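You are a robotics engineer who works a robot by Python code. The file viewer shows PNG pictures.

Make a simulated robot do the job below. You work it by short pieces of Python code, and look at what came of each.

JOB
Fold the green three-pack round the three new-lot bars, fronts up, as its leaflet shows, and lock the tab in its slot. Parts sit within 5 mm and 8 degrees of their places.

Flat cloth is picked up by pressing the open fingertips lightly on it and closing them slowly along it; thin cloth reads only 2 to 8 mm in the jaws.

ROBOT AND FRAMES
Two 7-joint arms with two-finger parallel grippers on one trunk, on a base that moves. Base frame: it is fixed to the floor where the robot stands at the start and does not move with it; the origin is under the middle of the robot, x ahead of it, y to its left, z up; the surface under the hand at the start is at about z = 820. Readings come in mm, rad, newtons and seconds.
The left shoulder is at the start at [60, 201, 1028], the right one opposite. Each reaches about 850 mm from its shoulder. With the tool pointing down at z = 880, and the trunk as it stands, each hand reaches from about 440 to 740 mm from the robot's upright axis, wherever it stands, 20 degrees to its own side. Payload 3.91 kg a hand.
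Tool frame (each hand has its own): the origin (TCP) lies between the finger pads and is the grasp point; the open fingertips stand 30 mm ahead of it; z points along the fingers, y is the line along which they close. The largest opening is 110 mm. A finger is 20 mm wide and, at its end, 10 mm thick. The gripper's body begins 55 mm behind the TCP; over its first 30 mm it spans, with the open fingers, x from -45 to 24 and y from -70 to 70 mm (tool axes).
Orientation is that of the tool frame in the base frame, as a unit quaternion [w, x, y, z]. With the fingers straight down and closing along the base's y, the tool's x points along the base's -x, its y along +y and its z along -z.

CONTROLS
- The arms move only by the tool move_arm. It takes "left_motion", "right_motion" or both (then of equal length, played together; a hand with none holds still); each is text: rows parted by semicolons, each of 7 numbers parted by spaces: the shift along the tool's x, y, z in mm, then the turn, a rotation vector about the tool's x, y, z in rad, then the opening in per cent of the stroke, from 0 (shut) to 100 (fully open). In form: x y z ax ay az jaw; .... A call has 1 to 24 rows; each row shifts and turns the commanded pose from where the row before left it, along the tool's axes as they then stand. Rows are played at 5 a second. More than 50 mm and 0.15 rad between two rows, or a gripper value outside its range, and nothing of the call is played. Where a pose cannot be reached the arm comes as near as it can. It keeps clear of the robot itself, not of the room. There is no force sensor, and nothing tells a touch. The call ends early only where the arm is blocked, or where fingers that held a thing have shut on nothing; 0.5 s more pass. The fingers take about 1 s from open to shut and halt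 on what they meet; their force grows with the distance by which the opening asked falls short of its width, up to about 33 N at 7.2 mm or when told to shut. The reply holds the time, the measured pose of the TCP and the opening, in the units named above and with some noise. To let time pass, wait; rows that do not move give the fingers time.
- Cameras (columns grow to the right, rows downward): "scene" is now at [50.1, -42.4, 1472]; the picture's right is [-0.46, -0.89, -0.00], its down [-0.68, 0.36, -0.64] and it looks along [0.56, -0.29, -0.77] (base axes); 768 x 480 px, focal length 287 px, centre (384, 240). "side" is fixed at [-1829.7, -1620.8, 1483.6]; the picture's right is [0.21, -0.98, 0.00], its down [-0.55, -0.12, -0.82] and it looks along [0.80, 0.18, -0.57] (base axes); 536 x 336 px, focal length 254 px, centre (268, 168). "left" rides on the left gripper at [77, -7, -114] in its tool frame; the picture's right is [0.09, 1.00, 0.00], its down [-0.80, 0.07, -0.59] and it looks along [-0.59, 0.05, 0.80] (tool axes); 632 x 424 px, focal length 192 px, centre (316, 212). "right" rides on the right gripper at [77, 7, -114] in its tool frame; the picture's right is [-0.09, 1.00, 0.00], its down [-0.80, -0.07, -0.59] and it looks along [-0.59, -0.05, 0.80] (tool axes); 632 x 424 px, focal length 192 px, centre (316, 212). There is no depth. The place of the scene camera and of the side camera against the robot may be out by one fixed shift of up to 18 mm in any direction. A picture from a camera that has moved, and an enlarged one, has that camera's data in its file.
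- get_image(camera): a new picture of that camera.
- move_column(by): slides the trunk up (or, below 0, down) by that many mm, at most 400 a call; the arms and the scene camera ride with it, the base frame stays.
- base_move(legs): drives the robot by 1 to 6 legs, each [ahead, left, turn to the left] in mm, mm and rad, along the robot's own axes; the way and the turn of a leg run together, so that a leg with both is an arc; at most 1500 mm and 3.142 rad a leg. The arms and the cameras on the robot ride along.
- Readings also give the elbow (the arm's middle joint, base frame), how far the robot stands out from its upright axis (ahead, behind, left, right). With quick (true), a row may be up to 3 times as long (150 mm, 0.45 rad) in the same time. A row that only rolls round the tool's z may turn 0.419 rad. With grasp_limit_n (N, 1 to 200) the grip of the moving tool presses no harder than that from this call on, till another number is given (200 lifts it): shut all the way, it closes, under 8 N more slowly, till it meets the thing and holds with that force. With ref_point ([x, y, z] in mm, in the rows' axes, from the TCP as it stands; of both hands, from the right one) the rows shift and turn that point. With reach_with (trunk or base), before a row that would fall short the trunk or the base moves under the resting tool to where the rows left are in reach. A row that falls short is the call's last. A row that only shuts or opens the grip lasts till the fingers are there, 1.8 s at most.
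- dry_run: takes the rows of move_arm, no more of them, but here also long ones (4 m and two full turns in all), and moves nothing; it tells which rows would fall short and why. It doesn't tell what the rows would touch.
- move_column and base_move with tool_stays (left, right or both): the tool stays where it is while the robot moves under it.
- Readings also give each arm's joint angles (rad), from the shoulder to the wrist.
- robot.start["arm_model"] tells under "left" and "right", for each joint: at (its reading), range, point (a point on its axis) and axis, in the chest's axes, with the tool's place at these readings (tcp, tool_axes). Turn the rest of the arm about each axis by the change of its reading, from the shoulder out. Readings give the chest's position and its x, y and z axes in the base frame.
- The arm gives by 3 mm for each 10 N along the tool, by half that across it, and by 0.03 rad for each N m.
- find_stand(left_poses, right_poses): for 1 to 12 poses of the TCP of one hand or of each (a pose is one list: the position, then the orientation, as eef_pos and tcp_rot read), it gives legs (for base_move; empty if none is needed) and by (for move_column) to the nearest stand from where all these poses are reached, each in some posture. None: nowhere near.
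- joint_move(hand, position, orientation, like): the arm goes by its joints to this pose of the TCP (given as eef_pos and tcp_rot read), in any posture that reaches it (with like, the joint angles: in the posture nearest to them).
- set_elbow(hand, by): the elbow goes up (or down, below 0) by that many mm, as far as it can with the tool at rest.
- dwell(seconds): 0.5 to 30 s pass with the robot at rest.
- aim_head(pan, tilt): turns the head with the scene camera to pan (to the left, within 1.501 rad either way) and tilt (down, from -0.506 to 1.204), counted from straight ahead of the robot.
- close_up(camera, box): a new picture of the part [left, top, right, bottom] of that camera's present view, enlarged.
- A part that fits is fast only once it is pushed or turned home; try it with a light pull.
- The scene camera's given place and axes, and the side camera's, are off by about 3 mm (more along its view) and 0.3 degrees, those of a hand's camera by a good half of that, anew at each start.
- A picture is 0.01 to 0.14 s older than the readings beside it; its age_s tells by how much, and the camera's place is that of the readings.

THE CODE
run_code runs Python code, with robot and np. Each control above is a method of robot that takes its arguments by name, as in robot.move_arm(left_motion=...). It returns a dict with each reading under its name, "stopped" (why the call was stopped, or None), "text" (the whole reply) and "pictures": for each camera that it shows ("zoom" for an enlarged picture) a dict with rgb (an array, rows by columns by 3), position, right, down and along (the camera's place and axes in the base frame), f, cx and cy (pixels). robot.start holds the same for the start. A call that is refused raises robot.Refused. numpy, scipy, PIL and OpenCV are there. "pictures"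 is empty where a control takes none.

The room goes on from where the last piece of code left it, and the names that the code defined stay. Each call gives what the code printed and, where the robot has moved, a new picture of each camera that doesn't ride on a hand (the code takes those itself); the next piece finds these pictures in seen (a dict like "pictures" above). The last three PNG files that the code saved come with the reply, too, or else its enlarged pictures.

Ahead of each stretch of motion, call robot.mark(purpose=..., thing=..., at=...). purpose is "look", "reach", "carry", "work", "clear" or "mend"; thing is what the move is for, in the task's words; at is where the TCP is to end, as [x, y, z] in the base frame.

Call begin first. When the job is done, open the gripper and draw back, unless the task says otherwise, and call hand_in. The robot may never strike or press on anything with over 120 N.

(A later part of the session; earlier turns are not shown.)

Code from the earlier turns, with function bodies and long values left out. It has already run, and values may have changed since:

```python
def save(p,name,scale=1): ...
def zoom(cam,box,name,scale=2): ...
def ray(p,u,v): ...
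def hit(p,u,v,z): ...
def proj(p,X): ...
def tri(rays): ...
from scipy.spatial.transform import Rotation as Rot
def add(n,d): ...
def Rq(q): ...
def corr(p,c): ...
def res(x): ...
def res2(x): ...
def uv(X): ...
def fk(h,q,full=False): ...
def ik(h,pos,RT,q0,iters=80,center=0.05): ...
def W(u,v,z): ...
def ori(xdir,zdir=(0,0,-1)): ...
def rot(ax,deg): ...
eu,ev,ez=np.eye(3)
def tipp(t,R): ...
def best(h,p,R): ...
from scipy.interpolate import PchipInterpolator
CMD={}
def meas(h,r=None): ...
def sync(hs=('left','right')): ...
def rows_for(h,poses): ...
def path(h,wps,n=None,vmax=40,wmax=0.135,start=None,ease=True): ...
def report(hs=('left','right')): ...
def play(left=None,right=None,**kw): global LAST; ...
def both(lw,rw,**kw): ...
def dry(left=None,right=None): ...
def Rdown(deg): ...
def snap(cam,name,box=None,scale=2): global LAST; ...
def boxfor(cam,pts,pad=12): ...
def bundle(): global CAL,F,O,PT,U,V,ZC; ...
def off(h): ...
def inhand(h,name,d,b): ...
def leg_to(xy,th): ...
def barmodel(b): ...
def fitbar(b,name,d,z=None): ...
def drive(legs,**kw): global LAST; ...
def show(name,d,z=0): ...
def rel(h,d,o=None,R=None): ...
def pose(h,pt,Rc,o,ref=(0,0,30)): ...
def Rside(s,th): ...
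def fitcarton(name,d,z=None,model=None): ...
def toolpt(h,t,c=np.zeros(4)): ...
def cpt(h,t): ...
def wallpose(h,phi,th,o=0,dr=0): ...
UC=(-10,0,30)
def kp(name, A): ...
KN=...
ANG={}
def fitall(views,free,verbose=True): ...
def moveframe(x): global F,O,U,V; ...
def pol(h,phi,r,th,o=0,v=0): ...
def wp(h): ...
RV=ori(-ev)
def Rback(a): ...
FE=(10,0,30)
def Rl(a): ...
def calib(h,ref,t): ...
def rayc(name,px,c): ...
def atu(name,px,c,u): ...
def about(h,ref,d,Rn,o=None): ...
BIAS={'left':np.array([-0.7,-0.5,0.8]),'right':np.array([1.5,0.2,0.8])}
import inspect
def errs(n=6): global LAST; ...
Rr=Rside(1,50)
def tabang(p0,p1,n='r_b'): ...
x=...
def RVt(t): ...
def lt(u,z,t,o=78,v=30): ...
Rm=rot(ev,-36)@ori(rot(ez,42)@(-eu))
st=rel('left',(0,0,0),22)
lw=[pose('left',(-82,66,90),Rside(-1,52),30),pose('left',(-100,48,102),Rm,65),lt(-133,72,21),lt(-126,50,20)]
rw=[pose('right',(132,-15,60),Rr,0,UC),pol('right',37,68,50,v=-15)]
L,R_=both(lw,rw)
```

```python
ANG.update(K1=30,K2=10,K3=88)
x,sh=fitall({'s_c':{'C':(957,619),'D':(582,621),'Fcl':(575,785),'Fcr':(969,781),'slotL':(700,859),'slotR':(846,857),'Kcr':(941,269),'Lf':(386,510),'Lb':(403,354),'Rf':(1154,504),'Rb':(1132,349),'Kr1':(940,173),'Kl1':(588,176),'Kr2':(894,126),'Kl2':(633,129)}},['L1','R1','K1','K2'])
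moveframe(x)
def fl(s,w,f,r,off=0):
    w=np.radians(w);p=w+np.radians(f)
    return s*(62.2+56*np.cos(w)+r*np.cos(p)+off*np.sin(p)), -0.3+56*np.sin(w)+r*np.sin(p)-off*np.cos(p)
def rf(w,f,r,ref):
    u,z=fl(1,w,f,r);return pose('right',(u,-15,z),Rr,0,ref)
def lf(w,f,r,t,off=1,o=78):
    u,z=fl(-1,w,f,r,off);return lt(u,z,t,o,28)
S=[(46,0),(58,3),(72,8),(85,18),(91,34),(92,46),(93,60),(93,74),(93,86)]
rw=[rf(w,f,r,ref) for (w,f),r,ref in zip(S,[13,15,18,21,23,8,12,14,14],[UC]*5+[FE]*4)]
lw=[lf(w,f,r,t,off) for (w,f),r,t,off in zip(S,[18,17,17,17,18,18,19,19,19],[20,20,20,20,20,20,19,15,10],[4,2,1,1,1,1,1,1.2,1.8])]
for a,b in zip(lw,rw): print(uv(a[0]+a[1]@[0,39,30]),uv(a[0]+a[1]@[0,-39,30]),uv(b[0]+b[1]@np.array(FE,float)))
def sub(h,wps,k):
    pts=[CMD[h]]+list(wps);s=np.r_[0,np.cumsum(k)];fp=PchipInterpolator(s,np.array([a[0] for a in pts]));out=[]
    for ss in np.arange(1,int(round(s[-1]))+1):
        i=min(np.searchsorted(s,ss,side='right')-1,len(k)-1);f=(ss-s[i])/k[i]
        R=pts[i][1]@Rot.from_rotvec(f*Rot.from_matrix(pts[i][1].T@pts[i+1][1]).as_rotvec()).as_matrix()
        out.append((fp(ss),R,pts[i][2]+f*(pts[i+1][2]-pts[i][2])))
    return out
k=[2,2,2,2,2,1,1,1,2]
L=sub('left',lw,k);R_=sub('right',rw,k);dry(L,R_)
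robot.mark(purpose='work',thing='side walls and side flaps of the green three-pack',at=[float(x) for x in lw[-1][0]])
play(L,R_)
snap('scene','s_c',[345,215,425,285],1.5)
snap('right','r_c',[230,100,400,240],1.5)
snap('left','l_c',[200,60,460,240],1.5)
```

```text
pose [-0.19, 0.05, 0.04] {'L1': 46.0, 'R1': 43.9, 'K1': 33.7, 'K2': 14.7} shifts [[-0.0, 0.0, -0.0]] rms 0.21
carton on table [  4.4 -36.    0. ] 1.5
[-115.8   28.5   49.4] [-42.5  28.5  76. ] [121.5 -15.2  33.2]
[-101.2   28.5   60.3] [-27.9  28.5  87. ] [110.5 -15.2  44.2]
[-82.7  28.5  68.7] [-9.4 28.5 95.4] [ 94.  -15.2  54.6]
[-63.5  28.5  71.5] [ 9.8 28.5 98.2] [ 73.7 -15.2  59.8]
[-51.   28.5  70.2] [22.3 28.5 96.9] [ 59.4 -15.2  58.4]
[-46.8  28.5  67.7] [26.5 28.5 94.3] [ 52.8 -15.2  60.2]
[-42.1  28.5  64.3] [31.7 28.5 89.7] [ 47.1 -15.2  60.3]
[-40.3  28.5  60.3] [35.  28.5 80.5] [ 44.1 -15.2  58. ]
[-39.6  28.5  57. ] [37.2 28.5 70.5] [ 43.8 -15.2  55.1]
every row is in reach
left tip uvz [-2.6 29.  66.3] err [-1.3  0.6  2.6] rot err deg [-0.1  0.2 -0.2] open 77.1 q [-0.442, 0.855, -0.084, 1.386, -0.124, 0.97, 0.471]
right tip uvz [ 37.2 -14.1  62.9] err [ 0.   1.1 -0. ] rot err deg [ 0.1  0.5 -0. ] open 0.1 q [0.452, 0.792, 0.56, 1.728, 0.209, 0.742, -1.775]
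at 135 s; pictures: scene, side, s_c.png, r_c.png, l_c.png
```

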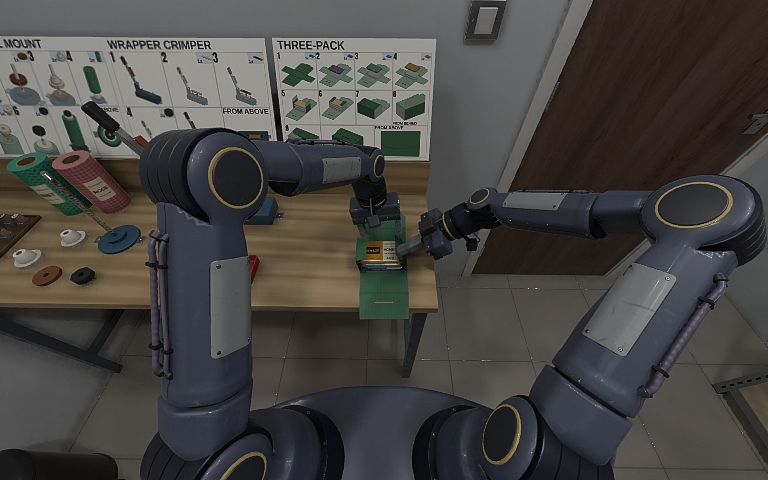

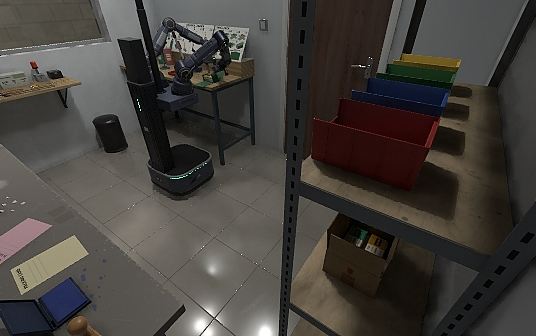

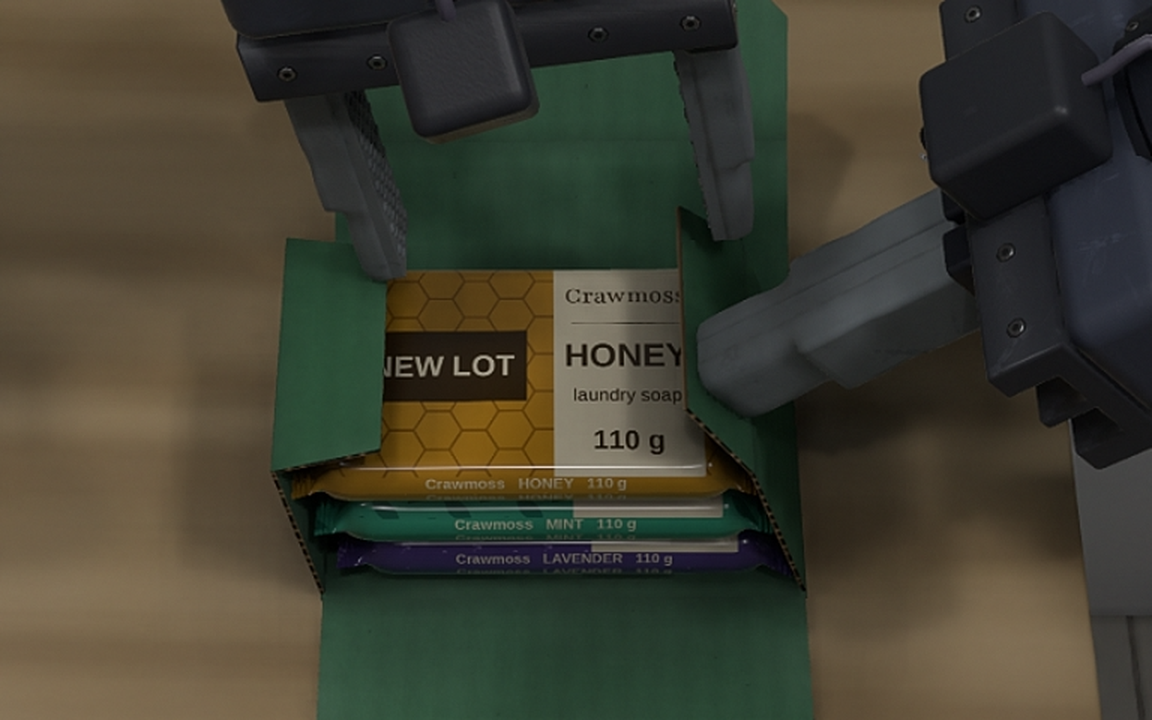

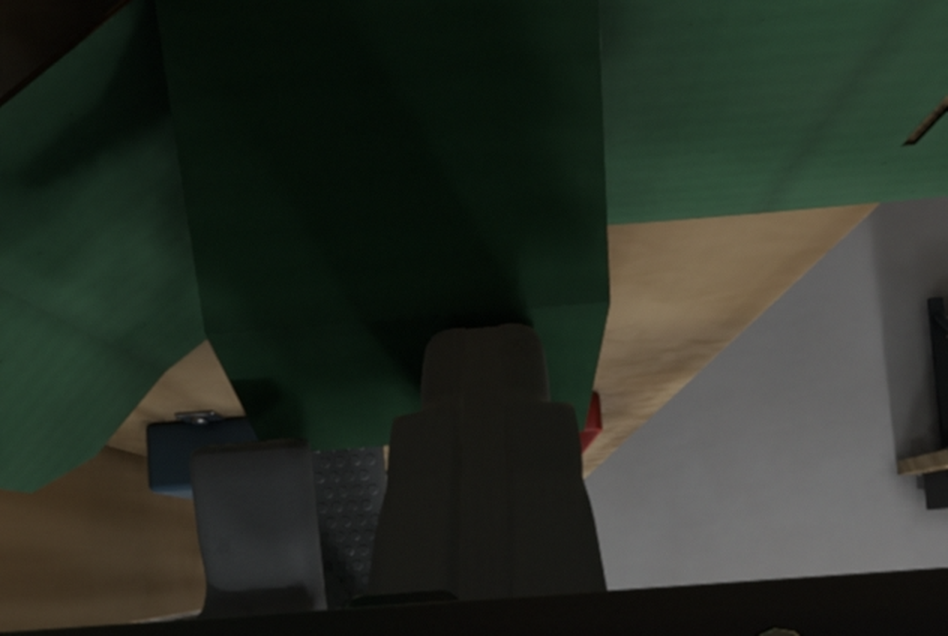

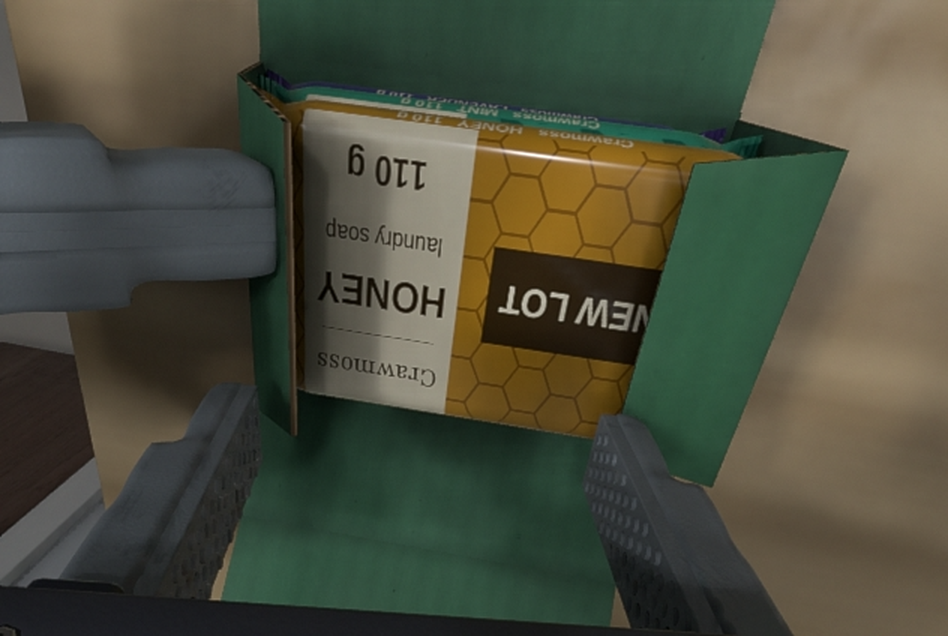

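```python
ANG.update(L1=80,L2=85,R1=105,R2=30)
x,sh=fitall({'s_c':{'D':(323,597),'C':(805,595),'Lcf':(272,472),'Lcb':(287,239),'Lf':(380,453),'Rcf':(748,470),'Rf':(686,408),'Rb':(679,207)},
 'l_c':{'Lcf':(847,150),'Lcb':(713,486),'Lf':(693,163),'D':(740,121),'C':(261,63),'Rcf':(239,73),'Rf':(287,118),'Rb':(296,434)},
 'r_c':{'Rcf':(609,302),'Rcb':(206,336)}},['L1','L2','R1','R2'])
for k in ['Lcf','Lf','Rcf','Rf']: print(k,kp(KN[k],ANG))
print('left tips',toolpt('left',(0,38.5,30),sh['l_c']),toolpt('left',(0,-38.5,30),sh['l_c']),'cmd',uv(cpt('left',(0,39,30)))+BIAS['left'])
print('right',toolpt('right',FE,sh['r_c']),toolpt('right',UC,sh['r_c']))
snap('scene','s_d',[352,255,412,275],2)
```

```text
pose [-1.02, -0.54, -0.29] {'L1': 82.2, 'L2': 97.4, 'R1': 107.4, 'R2': 22.1} shifts [[0.1, -0.0, -0.0], [-0.3, 0.8, -1.1], [-0.6, -0.4, 0.8]] rms 0.64
Lcf [-69.8 -36.2  55.2]
Lf [-44.5 -31.2  55.3]
Rcf [ 45.5 -36.2  53.1]
Rf [ 29.4 -31.2  72.7]
left tips [-39.4  28.7  60.8] [36.5 28.8 74. ] cmd [-40.3  28.   57.8]
right [ 45.2 -12.9  54.4] [ 32.5 -13.   69.8]
at 135 s; pictures: s_d.png
```

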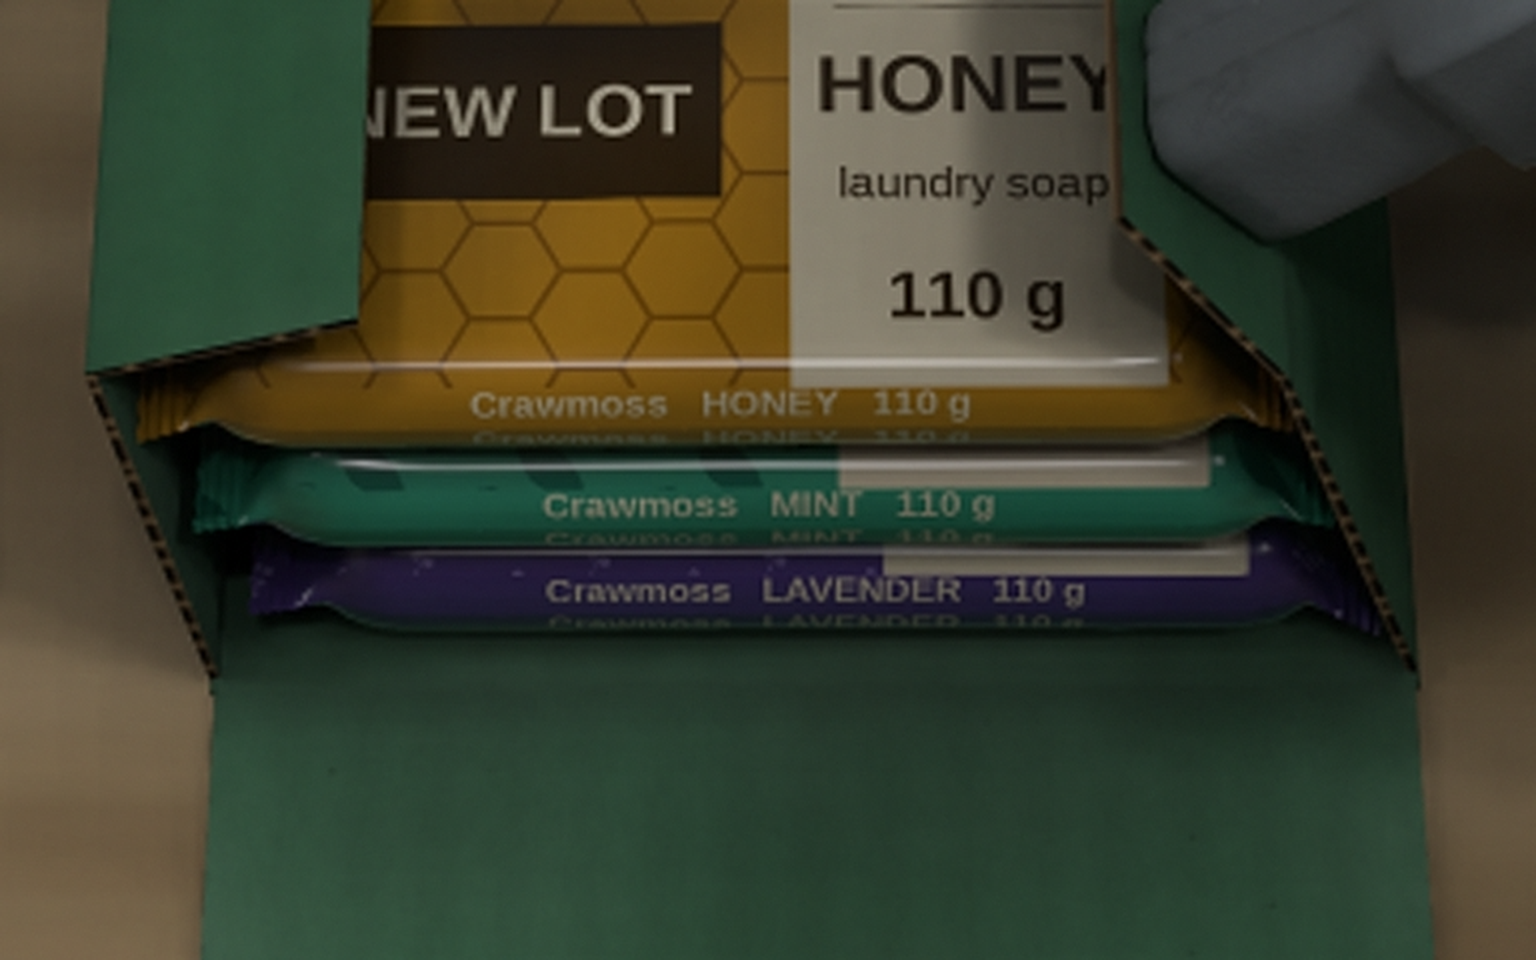

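```python
moveframe((-0.8,-0.3,-0.25))
def lwall(w,r,t=20,off=1,v=26):
    a=np.radians(w);return lt(-(62.2+r*np.cos(a)+off*np.sin(a)),-0.3+r*np.sin(a)-off*np.cos(a),t,78,v)
lw=[lt(-48,78,17,78,28),lt(-75,88,20,78,27),lt(-107,76,20,78,26),lt(-111,48,20,78,26),lt(-102,34,20,78,26),lwall(60,48,off=2),lwall(78,48),lwall(90,48),lwall(96.5,48)]
L=sub('left',lw,[2,1,1,1,2,2,2,2,3])
rw=[tuple(CMD['right']),pose('right',(58,-15,64),Rr,0,FE),pose('right',(68,-15,72),Rr,0,FE)]
R_=sub('right',rw,[2,2,3]);R_+= [R_[-1]]*(len(L)-len(R_));dry(L,R_)
robot.mark(purpose='mend',thing='bars in the green three-pack',at=[float(x) for x in lw[-1][0]])
play(L,R_)
snap('scene','s_c',[345,215,425,285],1.5)
snap('scene','s_d',[352,255,412,275],1.5)
snap('left','l_c',[200,60,460,240],1.5)
```

```text
carton on table [  3.7 -36.3   0. ] 1.25
every row is in reach
left tip uvz [-21.4  27.9  61.1] err [-1.   1.3  1. ] rot err deg [ 0.1 -0.   0.2] open 77.2 q [-0.272, 0.785, 0.003, 1.497, -0.007, 0.85, 0.291]
right tip uvz [ 60.3 -15.5  77.9] err [ 0.4 -0.5 -1.2] rot err deg [-0.   0.5 -0.4] open 0.1 q [0.496, 0.742, 0.571, 1.724, 0.216, 0.803, -1.78]
at 139 s; pictures: scene, side, s_c.png, s_d.png, l_c.png
```

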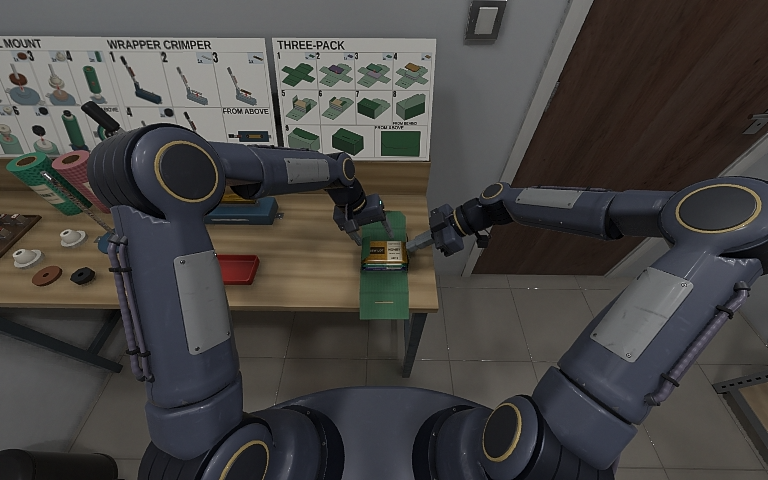

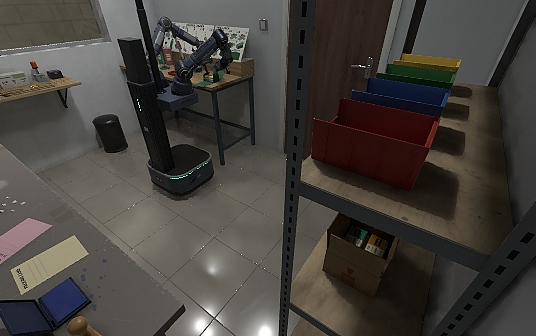

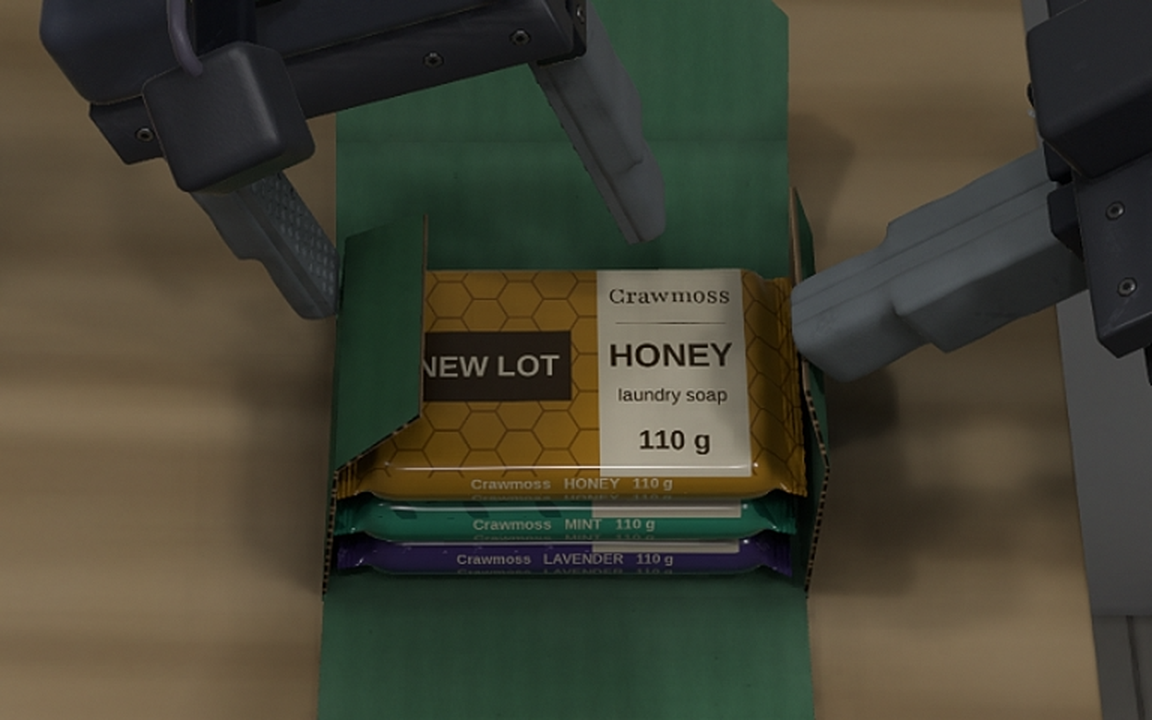

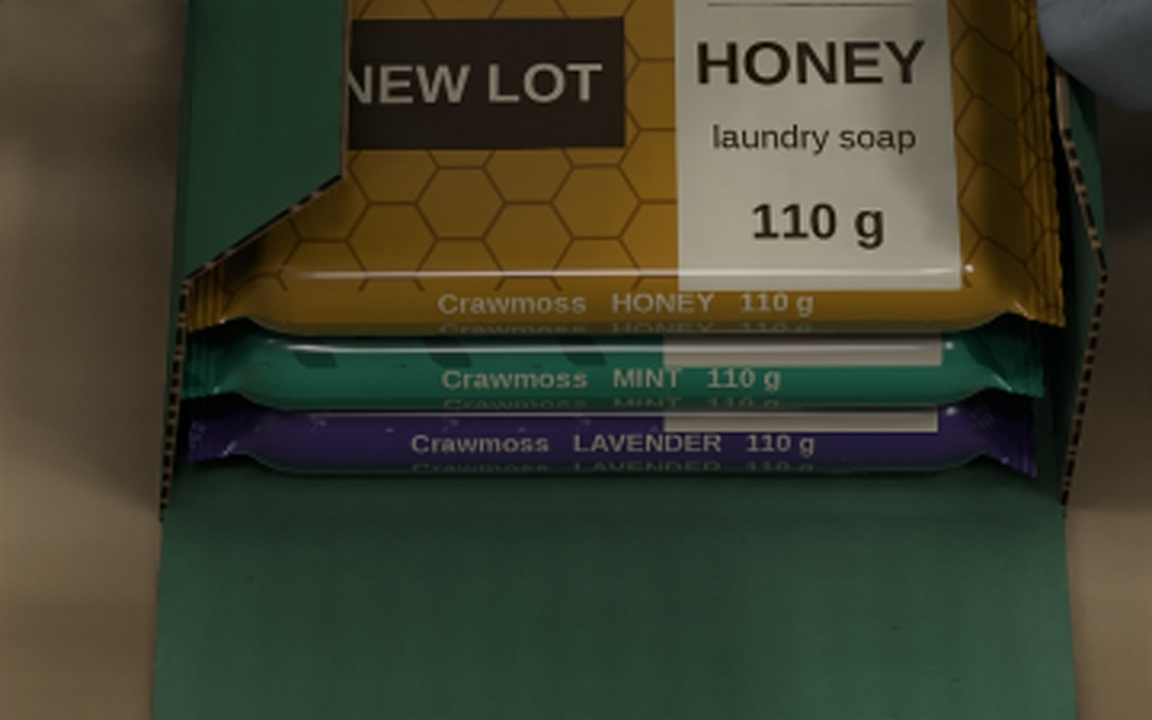

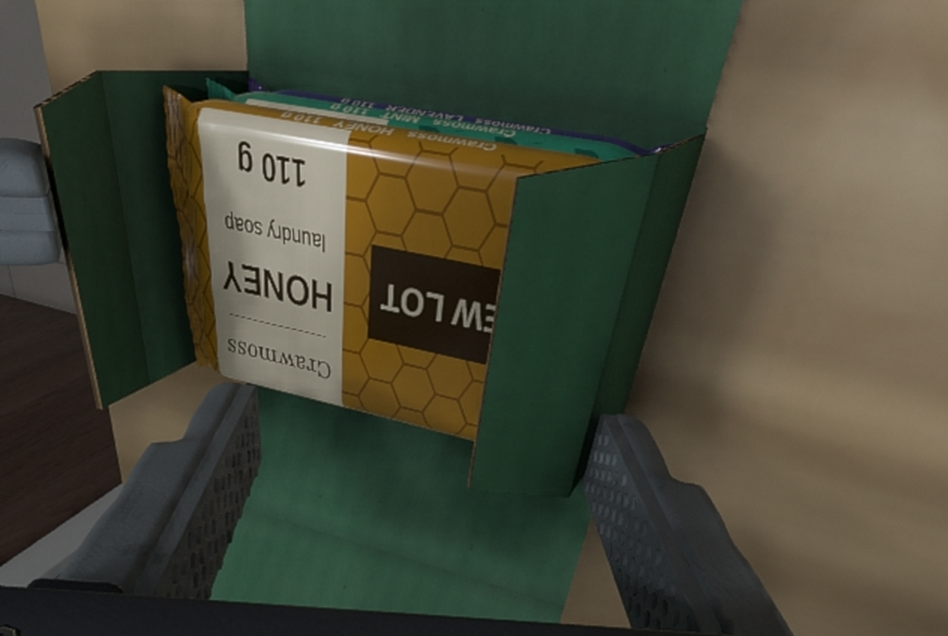

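```python
ANG.update(L1=97,L2=50,R1=87,R2=18)
x,sh=fitall({'s_c':{'D':(324,597),'C':(806,595),'Lcf':(335,471),'Lcb':(346,238),'Lf':(421,416),'Lb':(426,214),'Rcf':(828,467),'Rb':(793,187)},
 'l_c':{'Lcf':(655,152),'Lcb':(569,496),'Lf':(518,178),'Lb':(471,486),'D':(706,129),'C':(247,71),'Rcf':(98,72),'Rf':(37,108),'Rb':(100,408)}},['L1','L2','R1','R2'])
for k in ['Lcf','Lf','Rcf','Rf']: print(k,kp(KN[k],ANG))
print('left tips',toolpt('left',(0,38.5,30),sh['l_c']),toolpt('left',(0,-38.5,30),sh['l_c']),'cmd',uv(cpt('left',(0,39,30)))+BIAS['left'])
print('right',toolpt('right',FE,sh['s_c']),toolpt('right',UC,sh['s_c']))
print(tri([rayc('s_c',(328,318),sh['s_c']),rayc('l_c',(601,416),sh['l_c'])]),tri([rayc('s_c',(627,243),sh['s_c']),rayc('l_c',(256,386),sh['l_c'])]))
```

```text
pose [0.01, -0.29, 0.01] {'L1': 97.6, 'L2': 46.1, 'R1': 88.7, 'R2': 15.2} shifts [[0.0, 0.0, 0.0], [-0.1, -0.4, -0.5]] rms 0.51
Lcf [-54.8 -36.2  55.2]
Lf [-34.4 -31.2  70.2]
Rcf [ 63.5 -36.2  55.7]
Rf [ 57.4 -31.2  80.2]
left tips [-57.4  28.5  48.4] [14.9 28.6 74.7] cmd [-57.8  26.   47.5]
right [ 66.6 -15.3  70.1] [ 53.9 -15.2  85.5]
(array([-58.5,  17.6,  46.7]), [np.float64(1.3480601821026248), np.float64(1.348060182102607)]) (array([15.9, 16.9, 76.3]), [np.float64(0.11722355636013673), np.float64(0.11722355636003991)])
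at 139 s; pictures: none, as the robot has not moved
```

```python
lw=[lt(-58.8,56.5,20,78,27),lt(-51.5,61.3,20,78,27),lt(-42.3,65.3,20,78,27),lt(-39.8,61.3,16,78,27),lt(-39,57.3,10,78,27)]
rw=[pose('right',(u,-15,z),Rr,0,FE) for u,z in [(63,72.5),(57,71.7),(51,69.3),(46.3,62.5),(45,56)]]
k=[2,2,2,2,3]
L=sub('left',lw,k);R_=sub('right',rw,k)
robot.mark(purpose='work',thing='side flaps of the green three-pack',at=[float(x) for x in lw[-1][0]])
play(L,R_)
snap('scene','s_c',[345,215,425,285],1.5)
snap('right','r_c',[230,100,400,240],1.5)
snap('left','l_c',[200,60,460,240],1.5)
```

```text
left tip uvz [ 0.1 27.6 66.4] err [-0.1  0.2  3.2] rot err deg [-0.1 -0.2  0.2] open 77.1 q [-0.447, 0.852, -0.091, 1.393, -0.113, 0.963, 0.464]
right tip uvz [ 36.  -14.9  64.3] err [-1.   0.2  1.3] rot err deg [ 0.   0.2 -0.2] open 0.1 q [0.447, 0.789, 0.56, 1.731, 0.206, 0.737, -1.761]
at 142 s; pictures: scene, side, s_c.png, r_c.png, l_c.png
```

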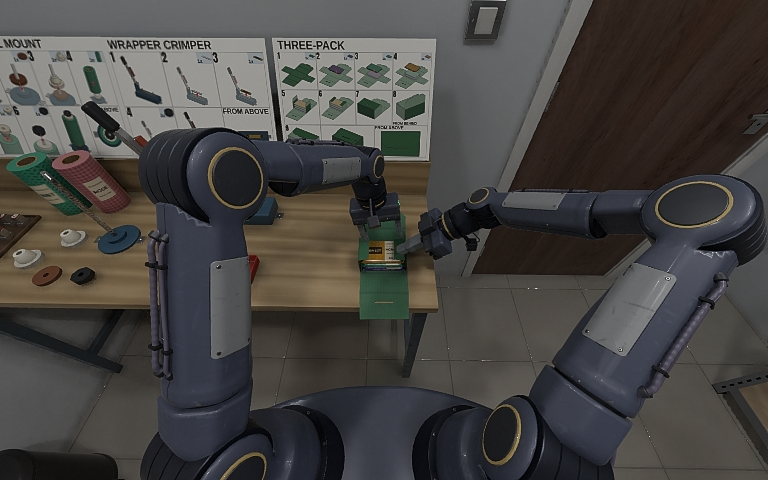

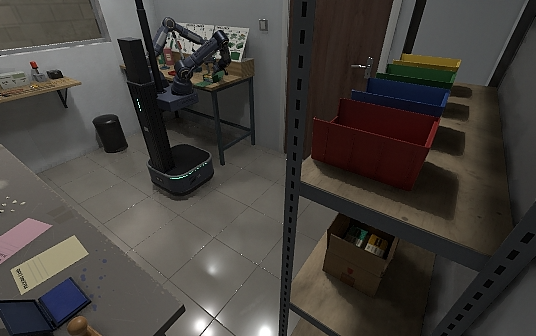

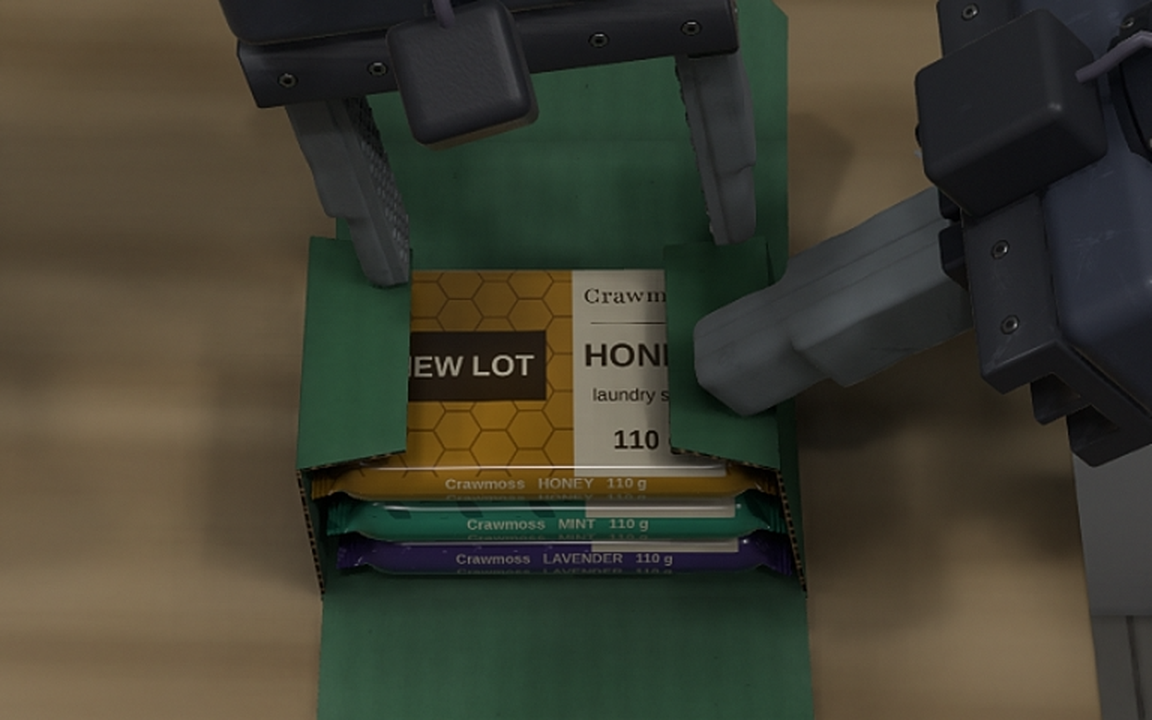

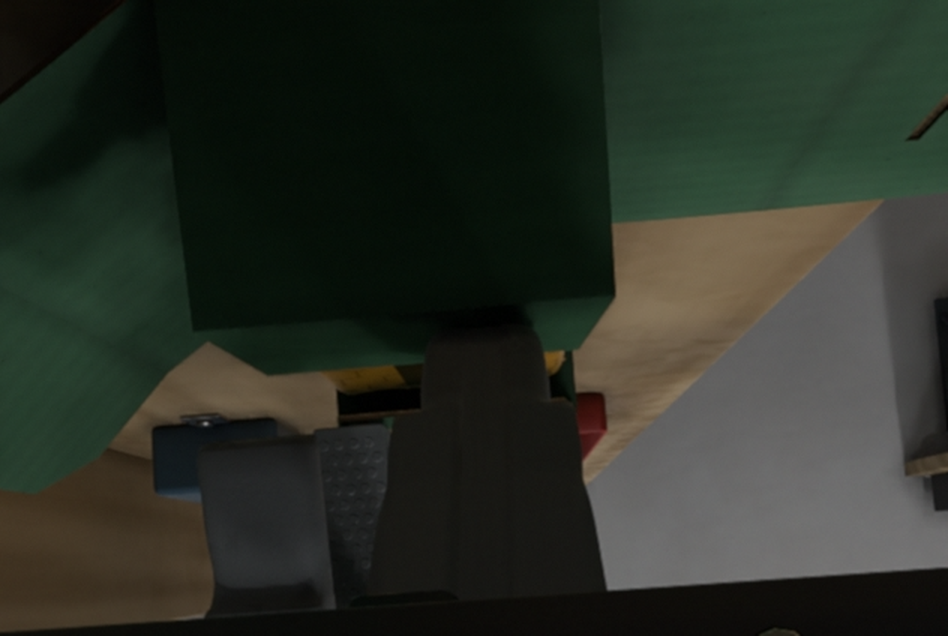

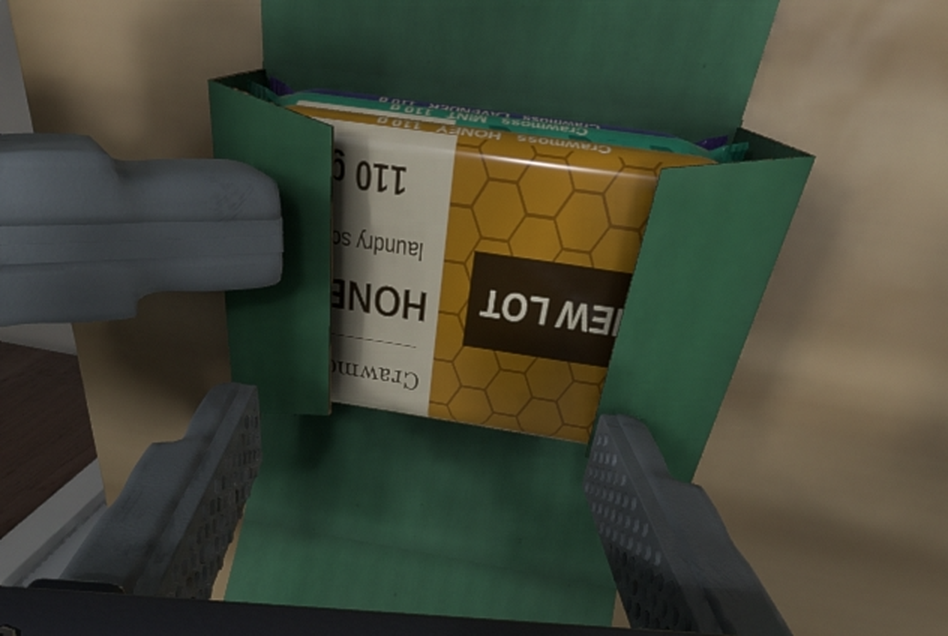

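```python
ANG.update(L1=88,L2=90,R1=100,R2=78)
x,sh=fitall({'s_c':{'D':(323,597),'C':(806,595),'Lcf':(297,471),'Lcb':(310,238),'Lf':(405,453),'Rcf':(779,471),'Rcb':(766,238),'Rf':(672,452),'Rb':(664,245)},
 'l_c':{'Lcf':(813,157),'Lf':(661,170),'D':(742,128),'C':(264,70),'Rcf':(210,80),'Rf':(333,127),'Rb':(330,414)},
 'r_c':{'Rcf':(614,295),'Rcb':(193,331),'Rb':(270,374)}},['L1','L2','R1','R2'])
for k in ['Lcf','Lf','Rcf','Rf']: print(k,kp(KN[k],ANG))
print('left tips',toolpt('left',(0,38.5,30),sh['l_c']),toolpt('left',(0,-38.5,30),sh['l_c']),'cmd',uv(cpt('left',(0,39,30)))+BIAS['left'])
print('right',toolpt('right',FE,sh['r_c']),toolpt('right',UC,sh['r_c']))
snap('scene','s_d',[352,255,412,275],1.5)
```

```text
pose [0.02, -0.94, -0.15] {'L1': 88.4, 'L2': 90.9, 'R1': 100.9, 'R2': 73.9} shifts [[0.1, 0.0, 0.1], [-0.2, 0.4, -1.1], [-1.0, -0.9, 0.7]] rms 0.58
Lcf [-63.7 -36.2  55.7]
Lf [-38.4 -31.2  56. ]
Rcf [ 51.6 -36.2  54.7]
Rf [ 26.4 -31.2  57. ]
left tips [-37.7  27.9  60.7] [38.1 28.4 74.3] cmd [-39.   27.   57.3]
right [ 43.5 -13.   55.8] [ 30.7 -13.   71.2]
at 142 s; pictures: s_d.png
```

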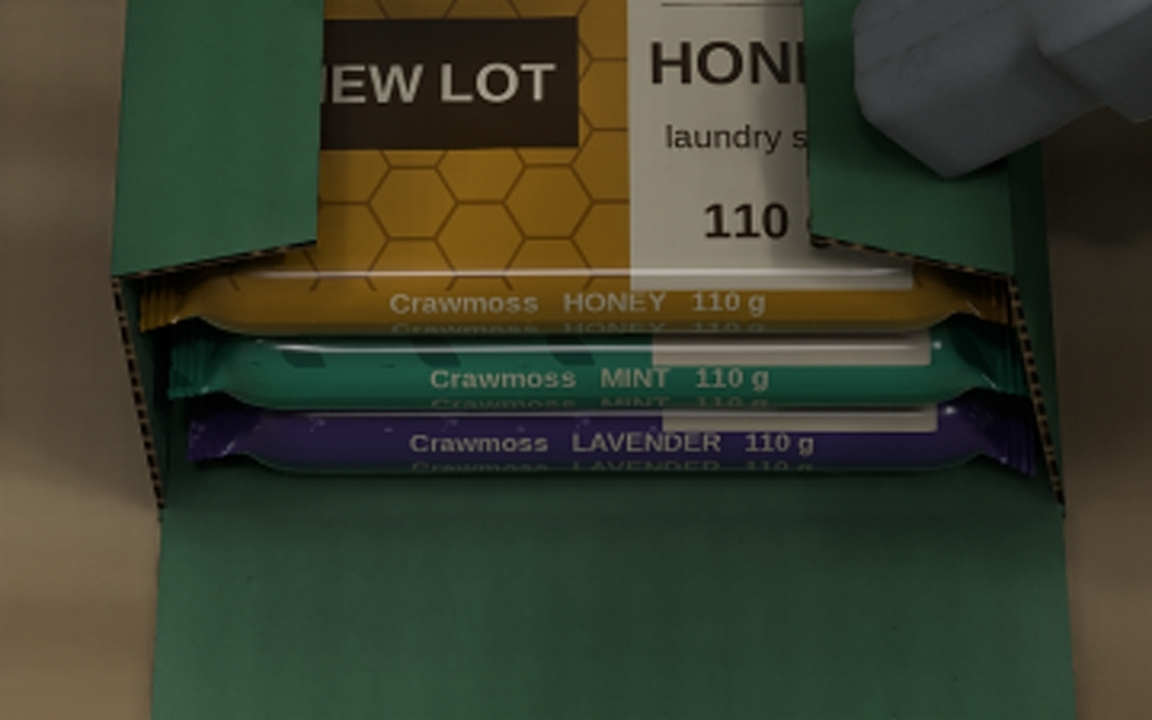

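```python
lw=[lt(-38,56.3,10,78,26),lt(-32.5,56,10,78,26)]
rw=[pose('right',(u,-15.5,z),Rr,0,FE) for u,z in [(50,55.8),(53.5,55.6)]]
L=sub('left',lw,[2,3]);R_=sub('right',rw,[2,3])
robot.mark(purpose='mend',thing='side walls of the green three-pack',at=[float(x) for x in lw[-1][0]])
play(L,R_)
snap('scene','s_c',[345,215,425,285],1.5)
snap('right','r_c',[230,100,400,240],1.5)
snap('left','l_c',[200,60,460,240],1.5)
```

```text
left tip uvz [ 7.3 25.6 63.6] err [ 0.6 -0.9  1.7] rot err deg [-0.1 -0.2  0.2] open 77.2 q [-0.461, 0.86, -0.091, 1.391, -0.112, 0.96, 0.48]
right tip uvz [ 46.9 -14.2  61.3] err [ 1.4  1.4 -1.3] rot err deg [-0.   0.2 -0.3] open 0.1 q [0.469, 0.785, 0.562, 1.733, 0.204, 0.747, -1.775]
at 143 s; pictures: scene, side, s_c.png, r_c.png, l_c.png
```

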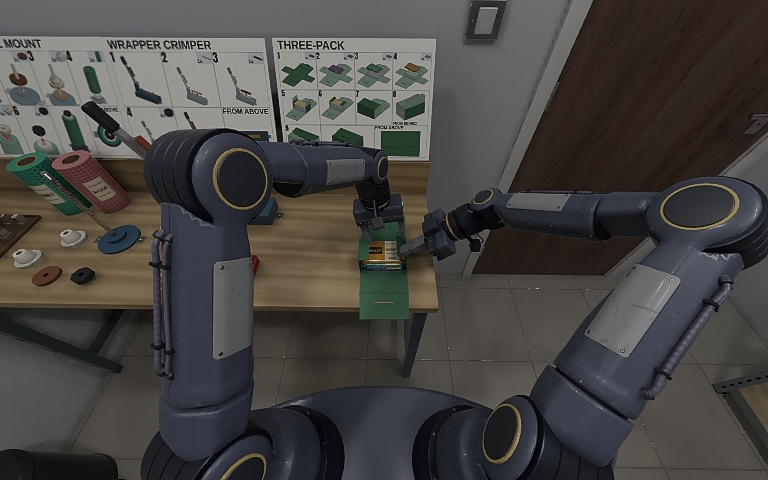

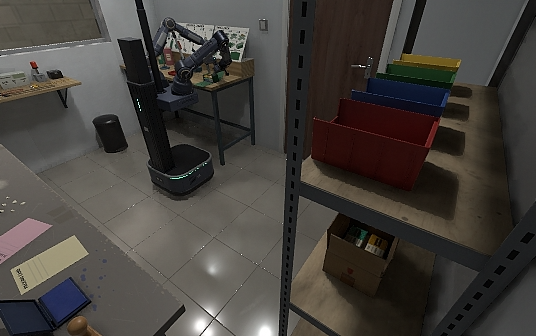

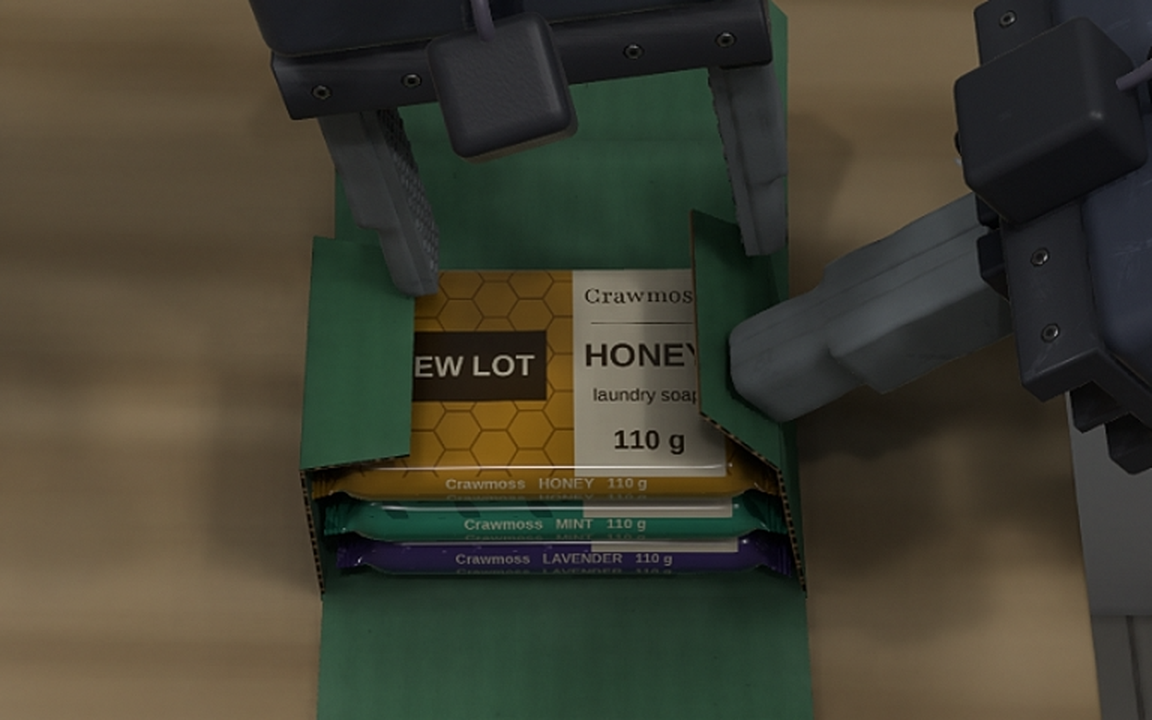

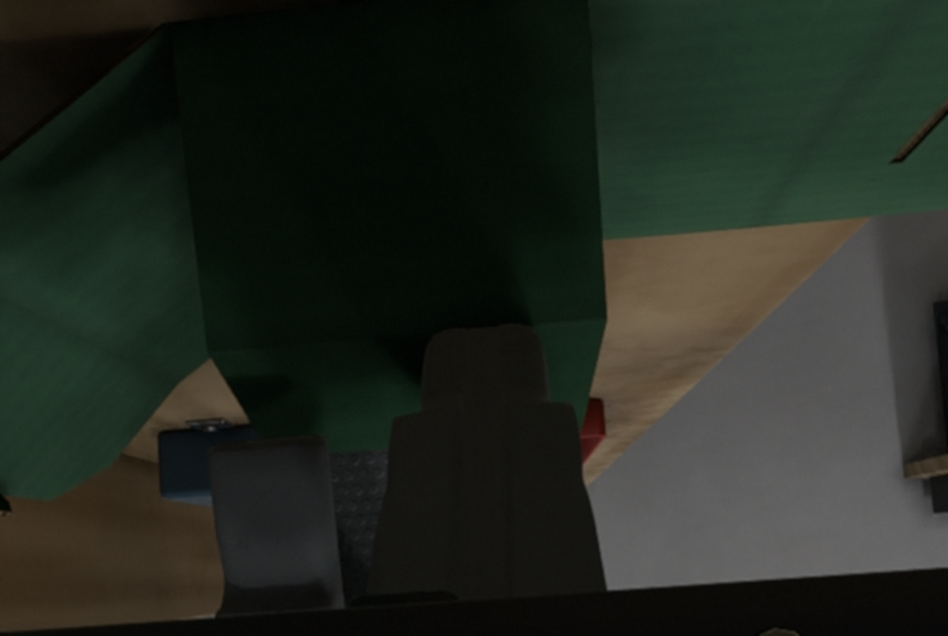

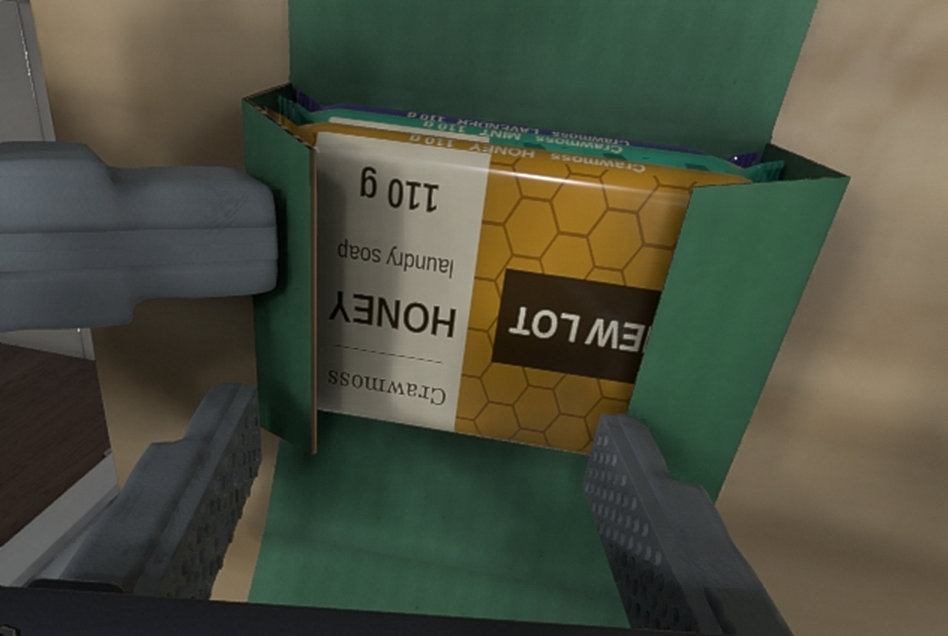

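```python
moveframe((0,-0.6,-0.1))
lw=[lt(-44,78,17,78,28),lt(-75,88,20,78,27),lt(-107,76,20,78,26),lt(-111,48,20,78,26),lt(-102,34,20,78,26),lwall(60,48,off=2),lwall(78,48),lwall(90,48),lwall(96.5,48)]
L=sub('left',lw,[2,1,1,1,2,2,2,2,3])
rw=[tuple(CMD['right']),pose('right',(58,-15,64),Rr,0,FE),pose('right',(58,-15,73),Rr,0,FE)]
R_=sub('right',rw,[2,2,3]);R_+= [R_[-1]]*(len(L)-len(R_))
robot.mark(purpose='mend',thing='bars in the green three-pack',at=[float(x) for x in lw[-1][0]])
play(L,R_)
rw=[pose('right',(u,-15,z),Rr,0,FE) for u,z in [(51,72.5),(44.5,70.5),(40.7,65.3),(39,60),(38.7,55.6)]]
robot.mark(purpose='work',thing='right side flap of the green three-pack',at=[float(x) for x in rw[-1][0]])
play(None,sub('right',rw,[2,1,1,1,2]))
snap('scene','s_c',[345,215,425,285],1.5)
snap('right','r_c',[230,100,400,240],1.5)
snap('left','l_c',[200,60,460,240],1.5)
```

```text
carton on table [  3.7 -36.9   0. ] 1.15
left tip uvz [-21.   25.7  61.8] err [-0.4 -0.8  1.8] rot err deg [ 0.1  0.3 -0.1] open 77.2 q [-0.281, 0.785, -0.003, 1.497, -0.005, 0.853, 0.286]
right tip uvz [ 49.6 -14.   80.4] err [-0.4  1.2  0.4] rot err deg [-0.1  0.2 -0. ] open 0.1 q [0.471, 0.744, 0.571, 1.73, 0.209, 0.785, -1.756]
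right tip uvz [ 31.6 -13.2  62.8] err [0.8 1.9 0.3] rot err deg [ 0.   0.  -0.1] open 0.1 q [0.438, 0.794, 0.564, 1.737, 0.201, 0.719, -1.749]
at 148 s; pictures: scene, side, s_c.png, r_c.png, l_c.png
```

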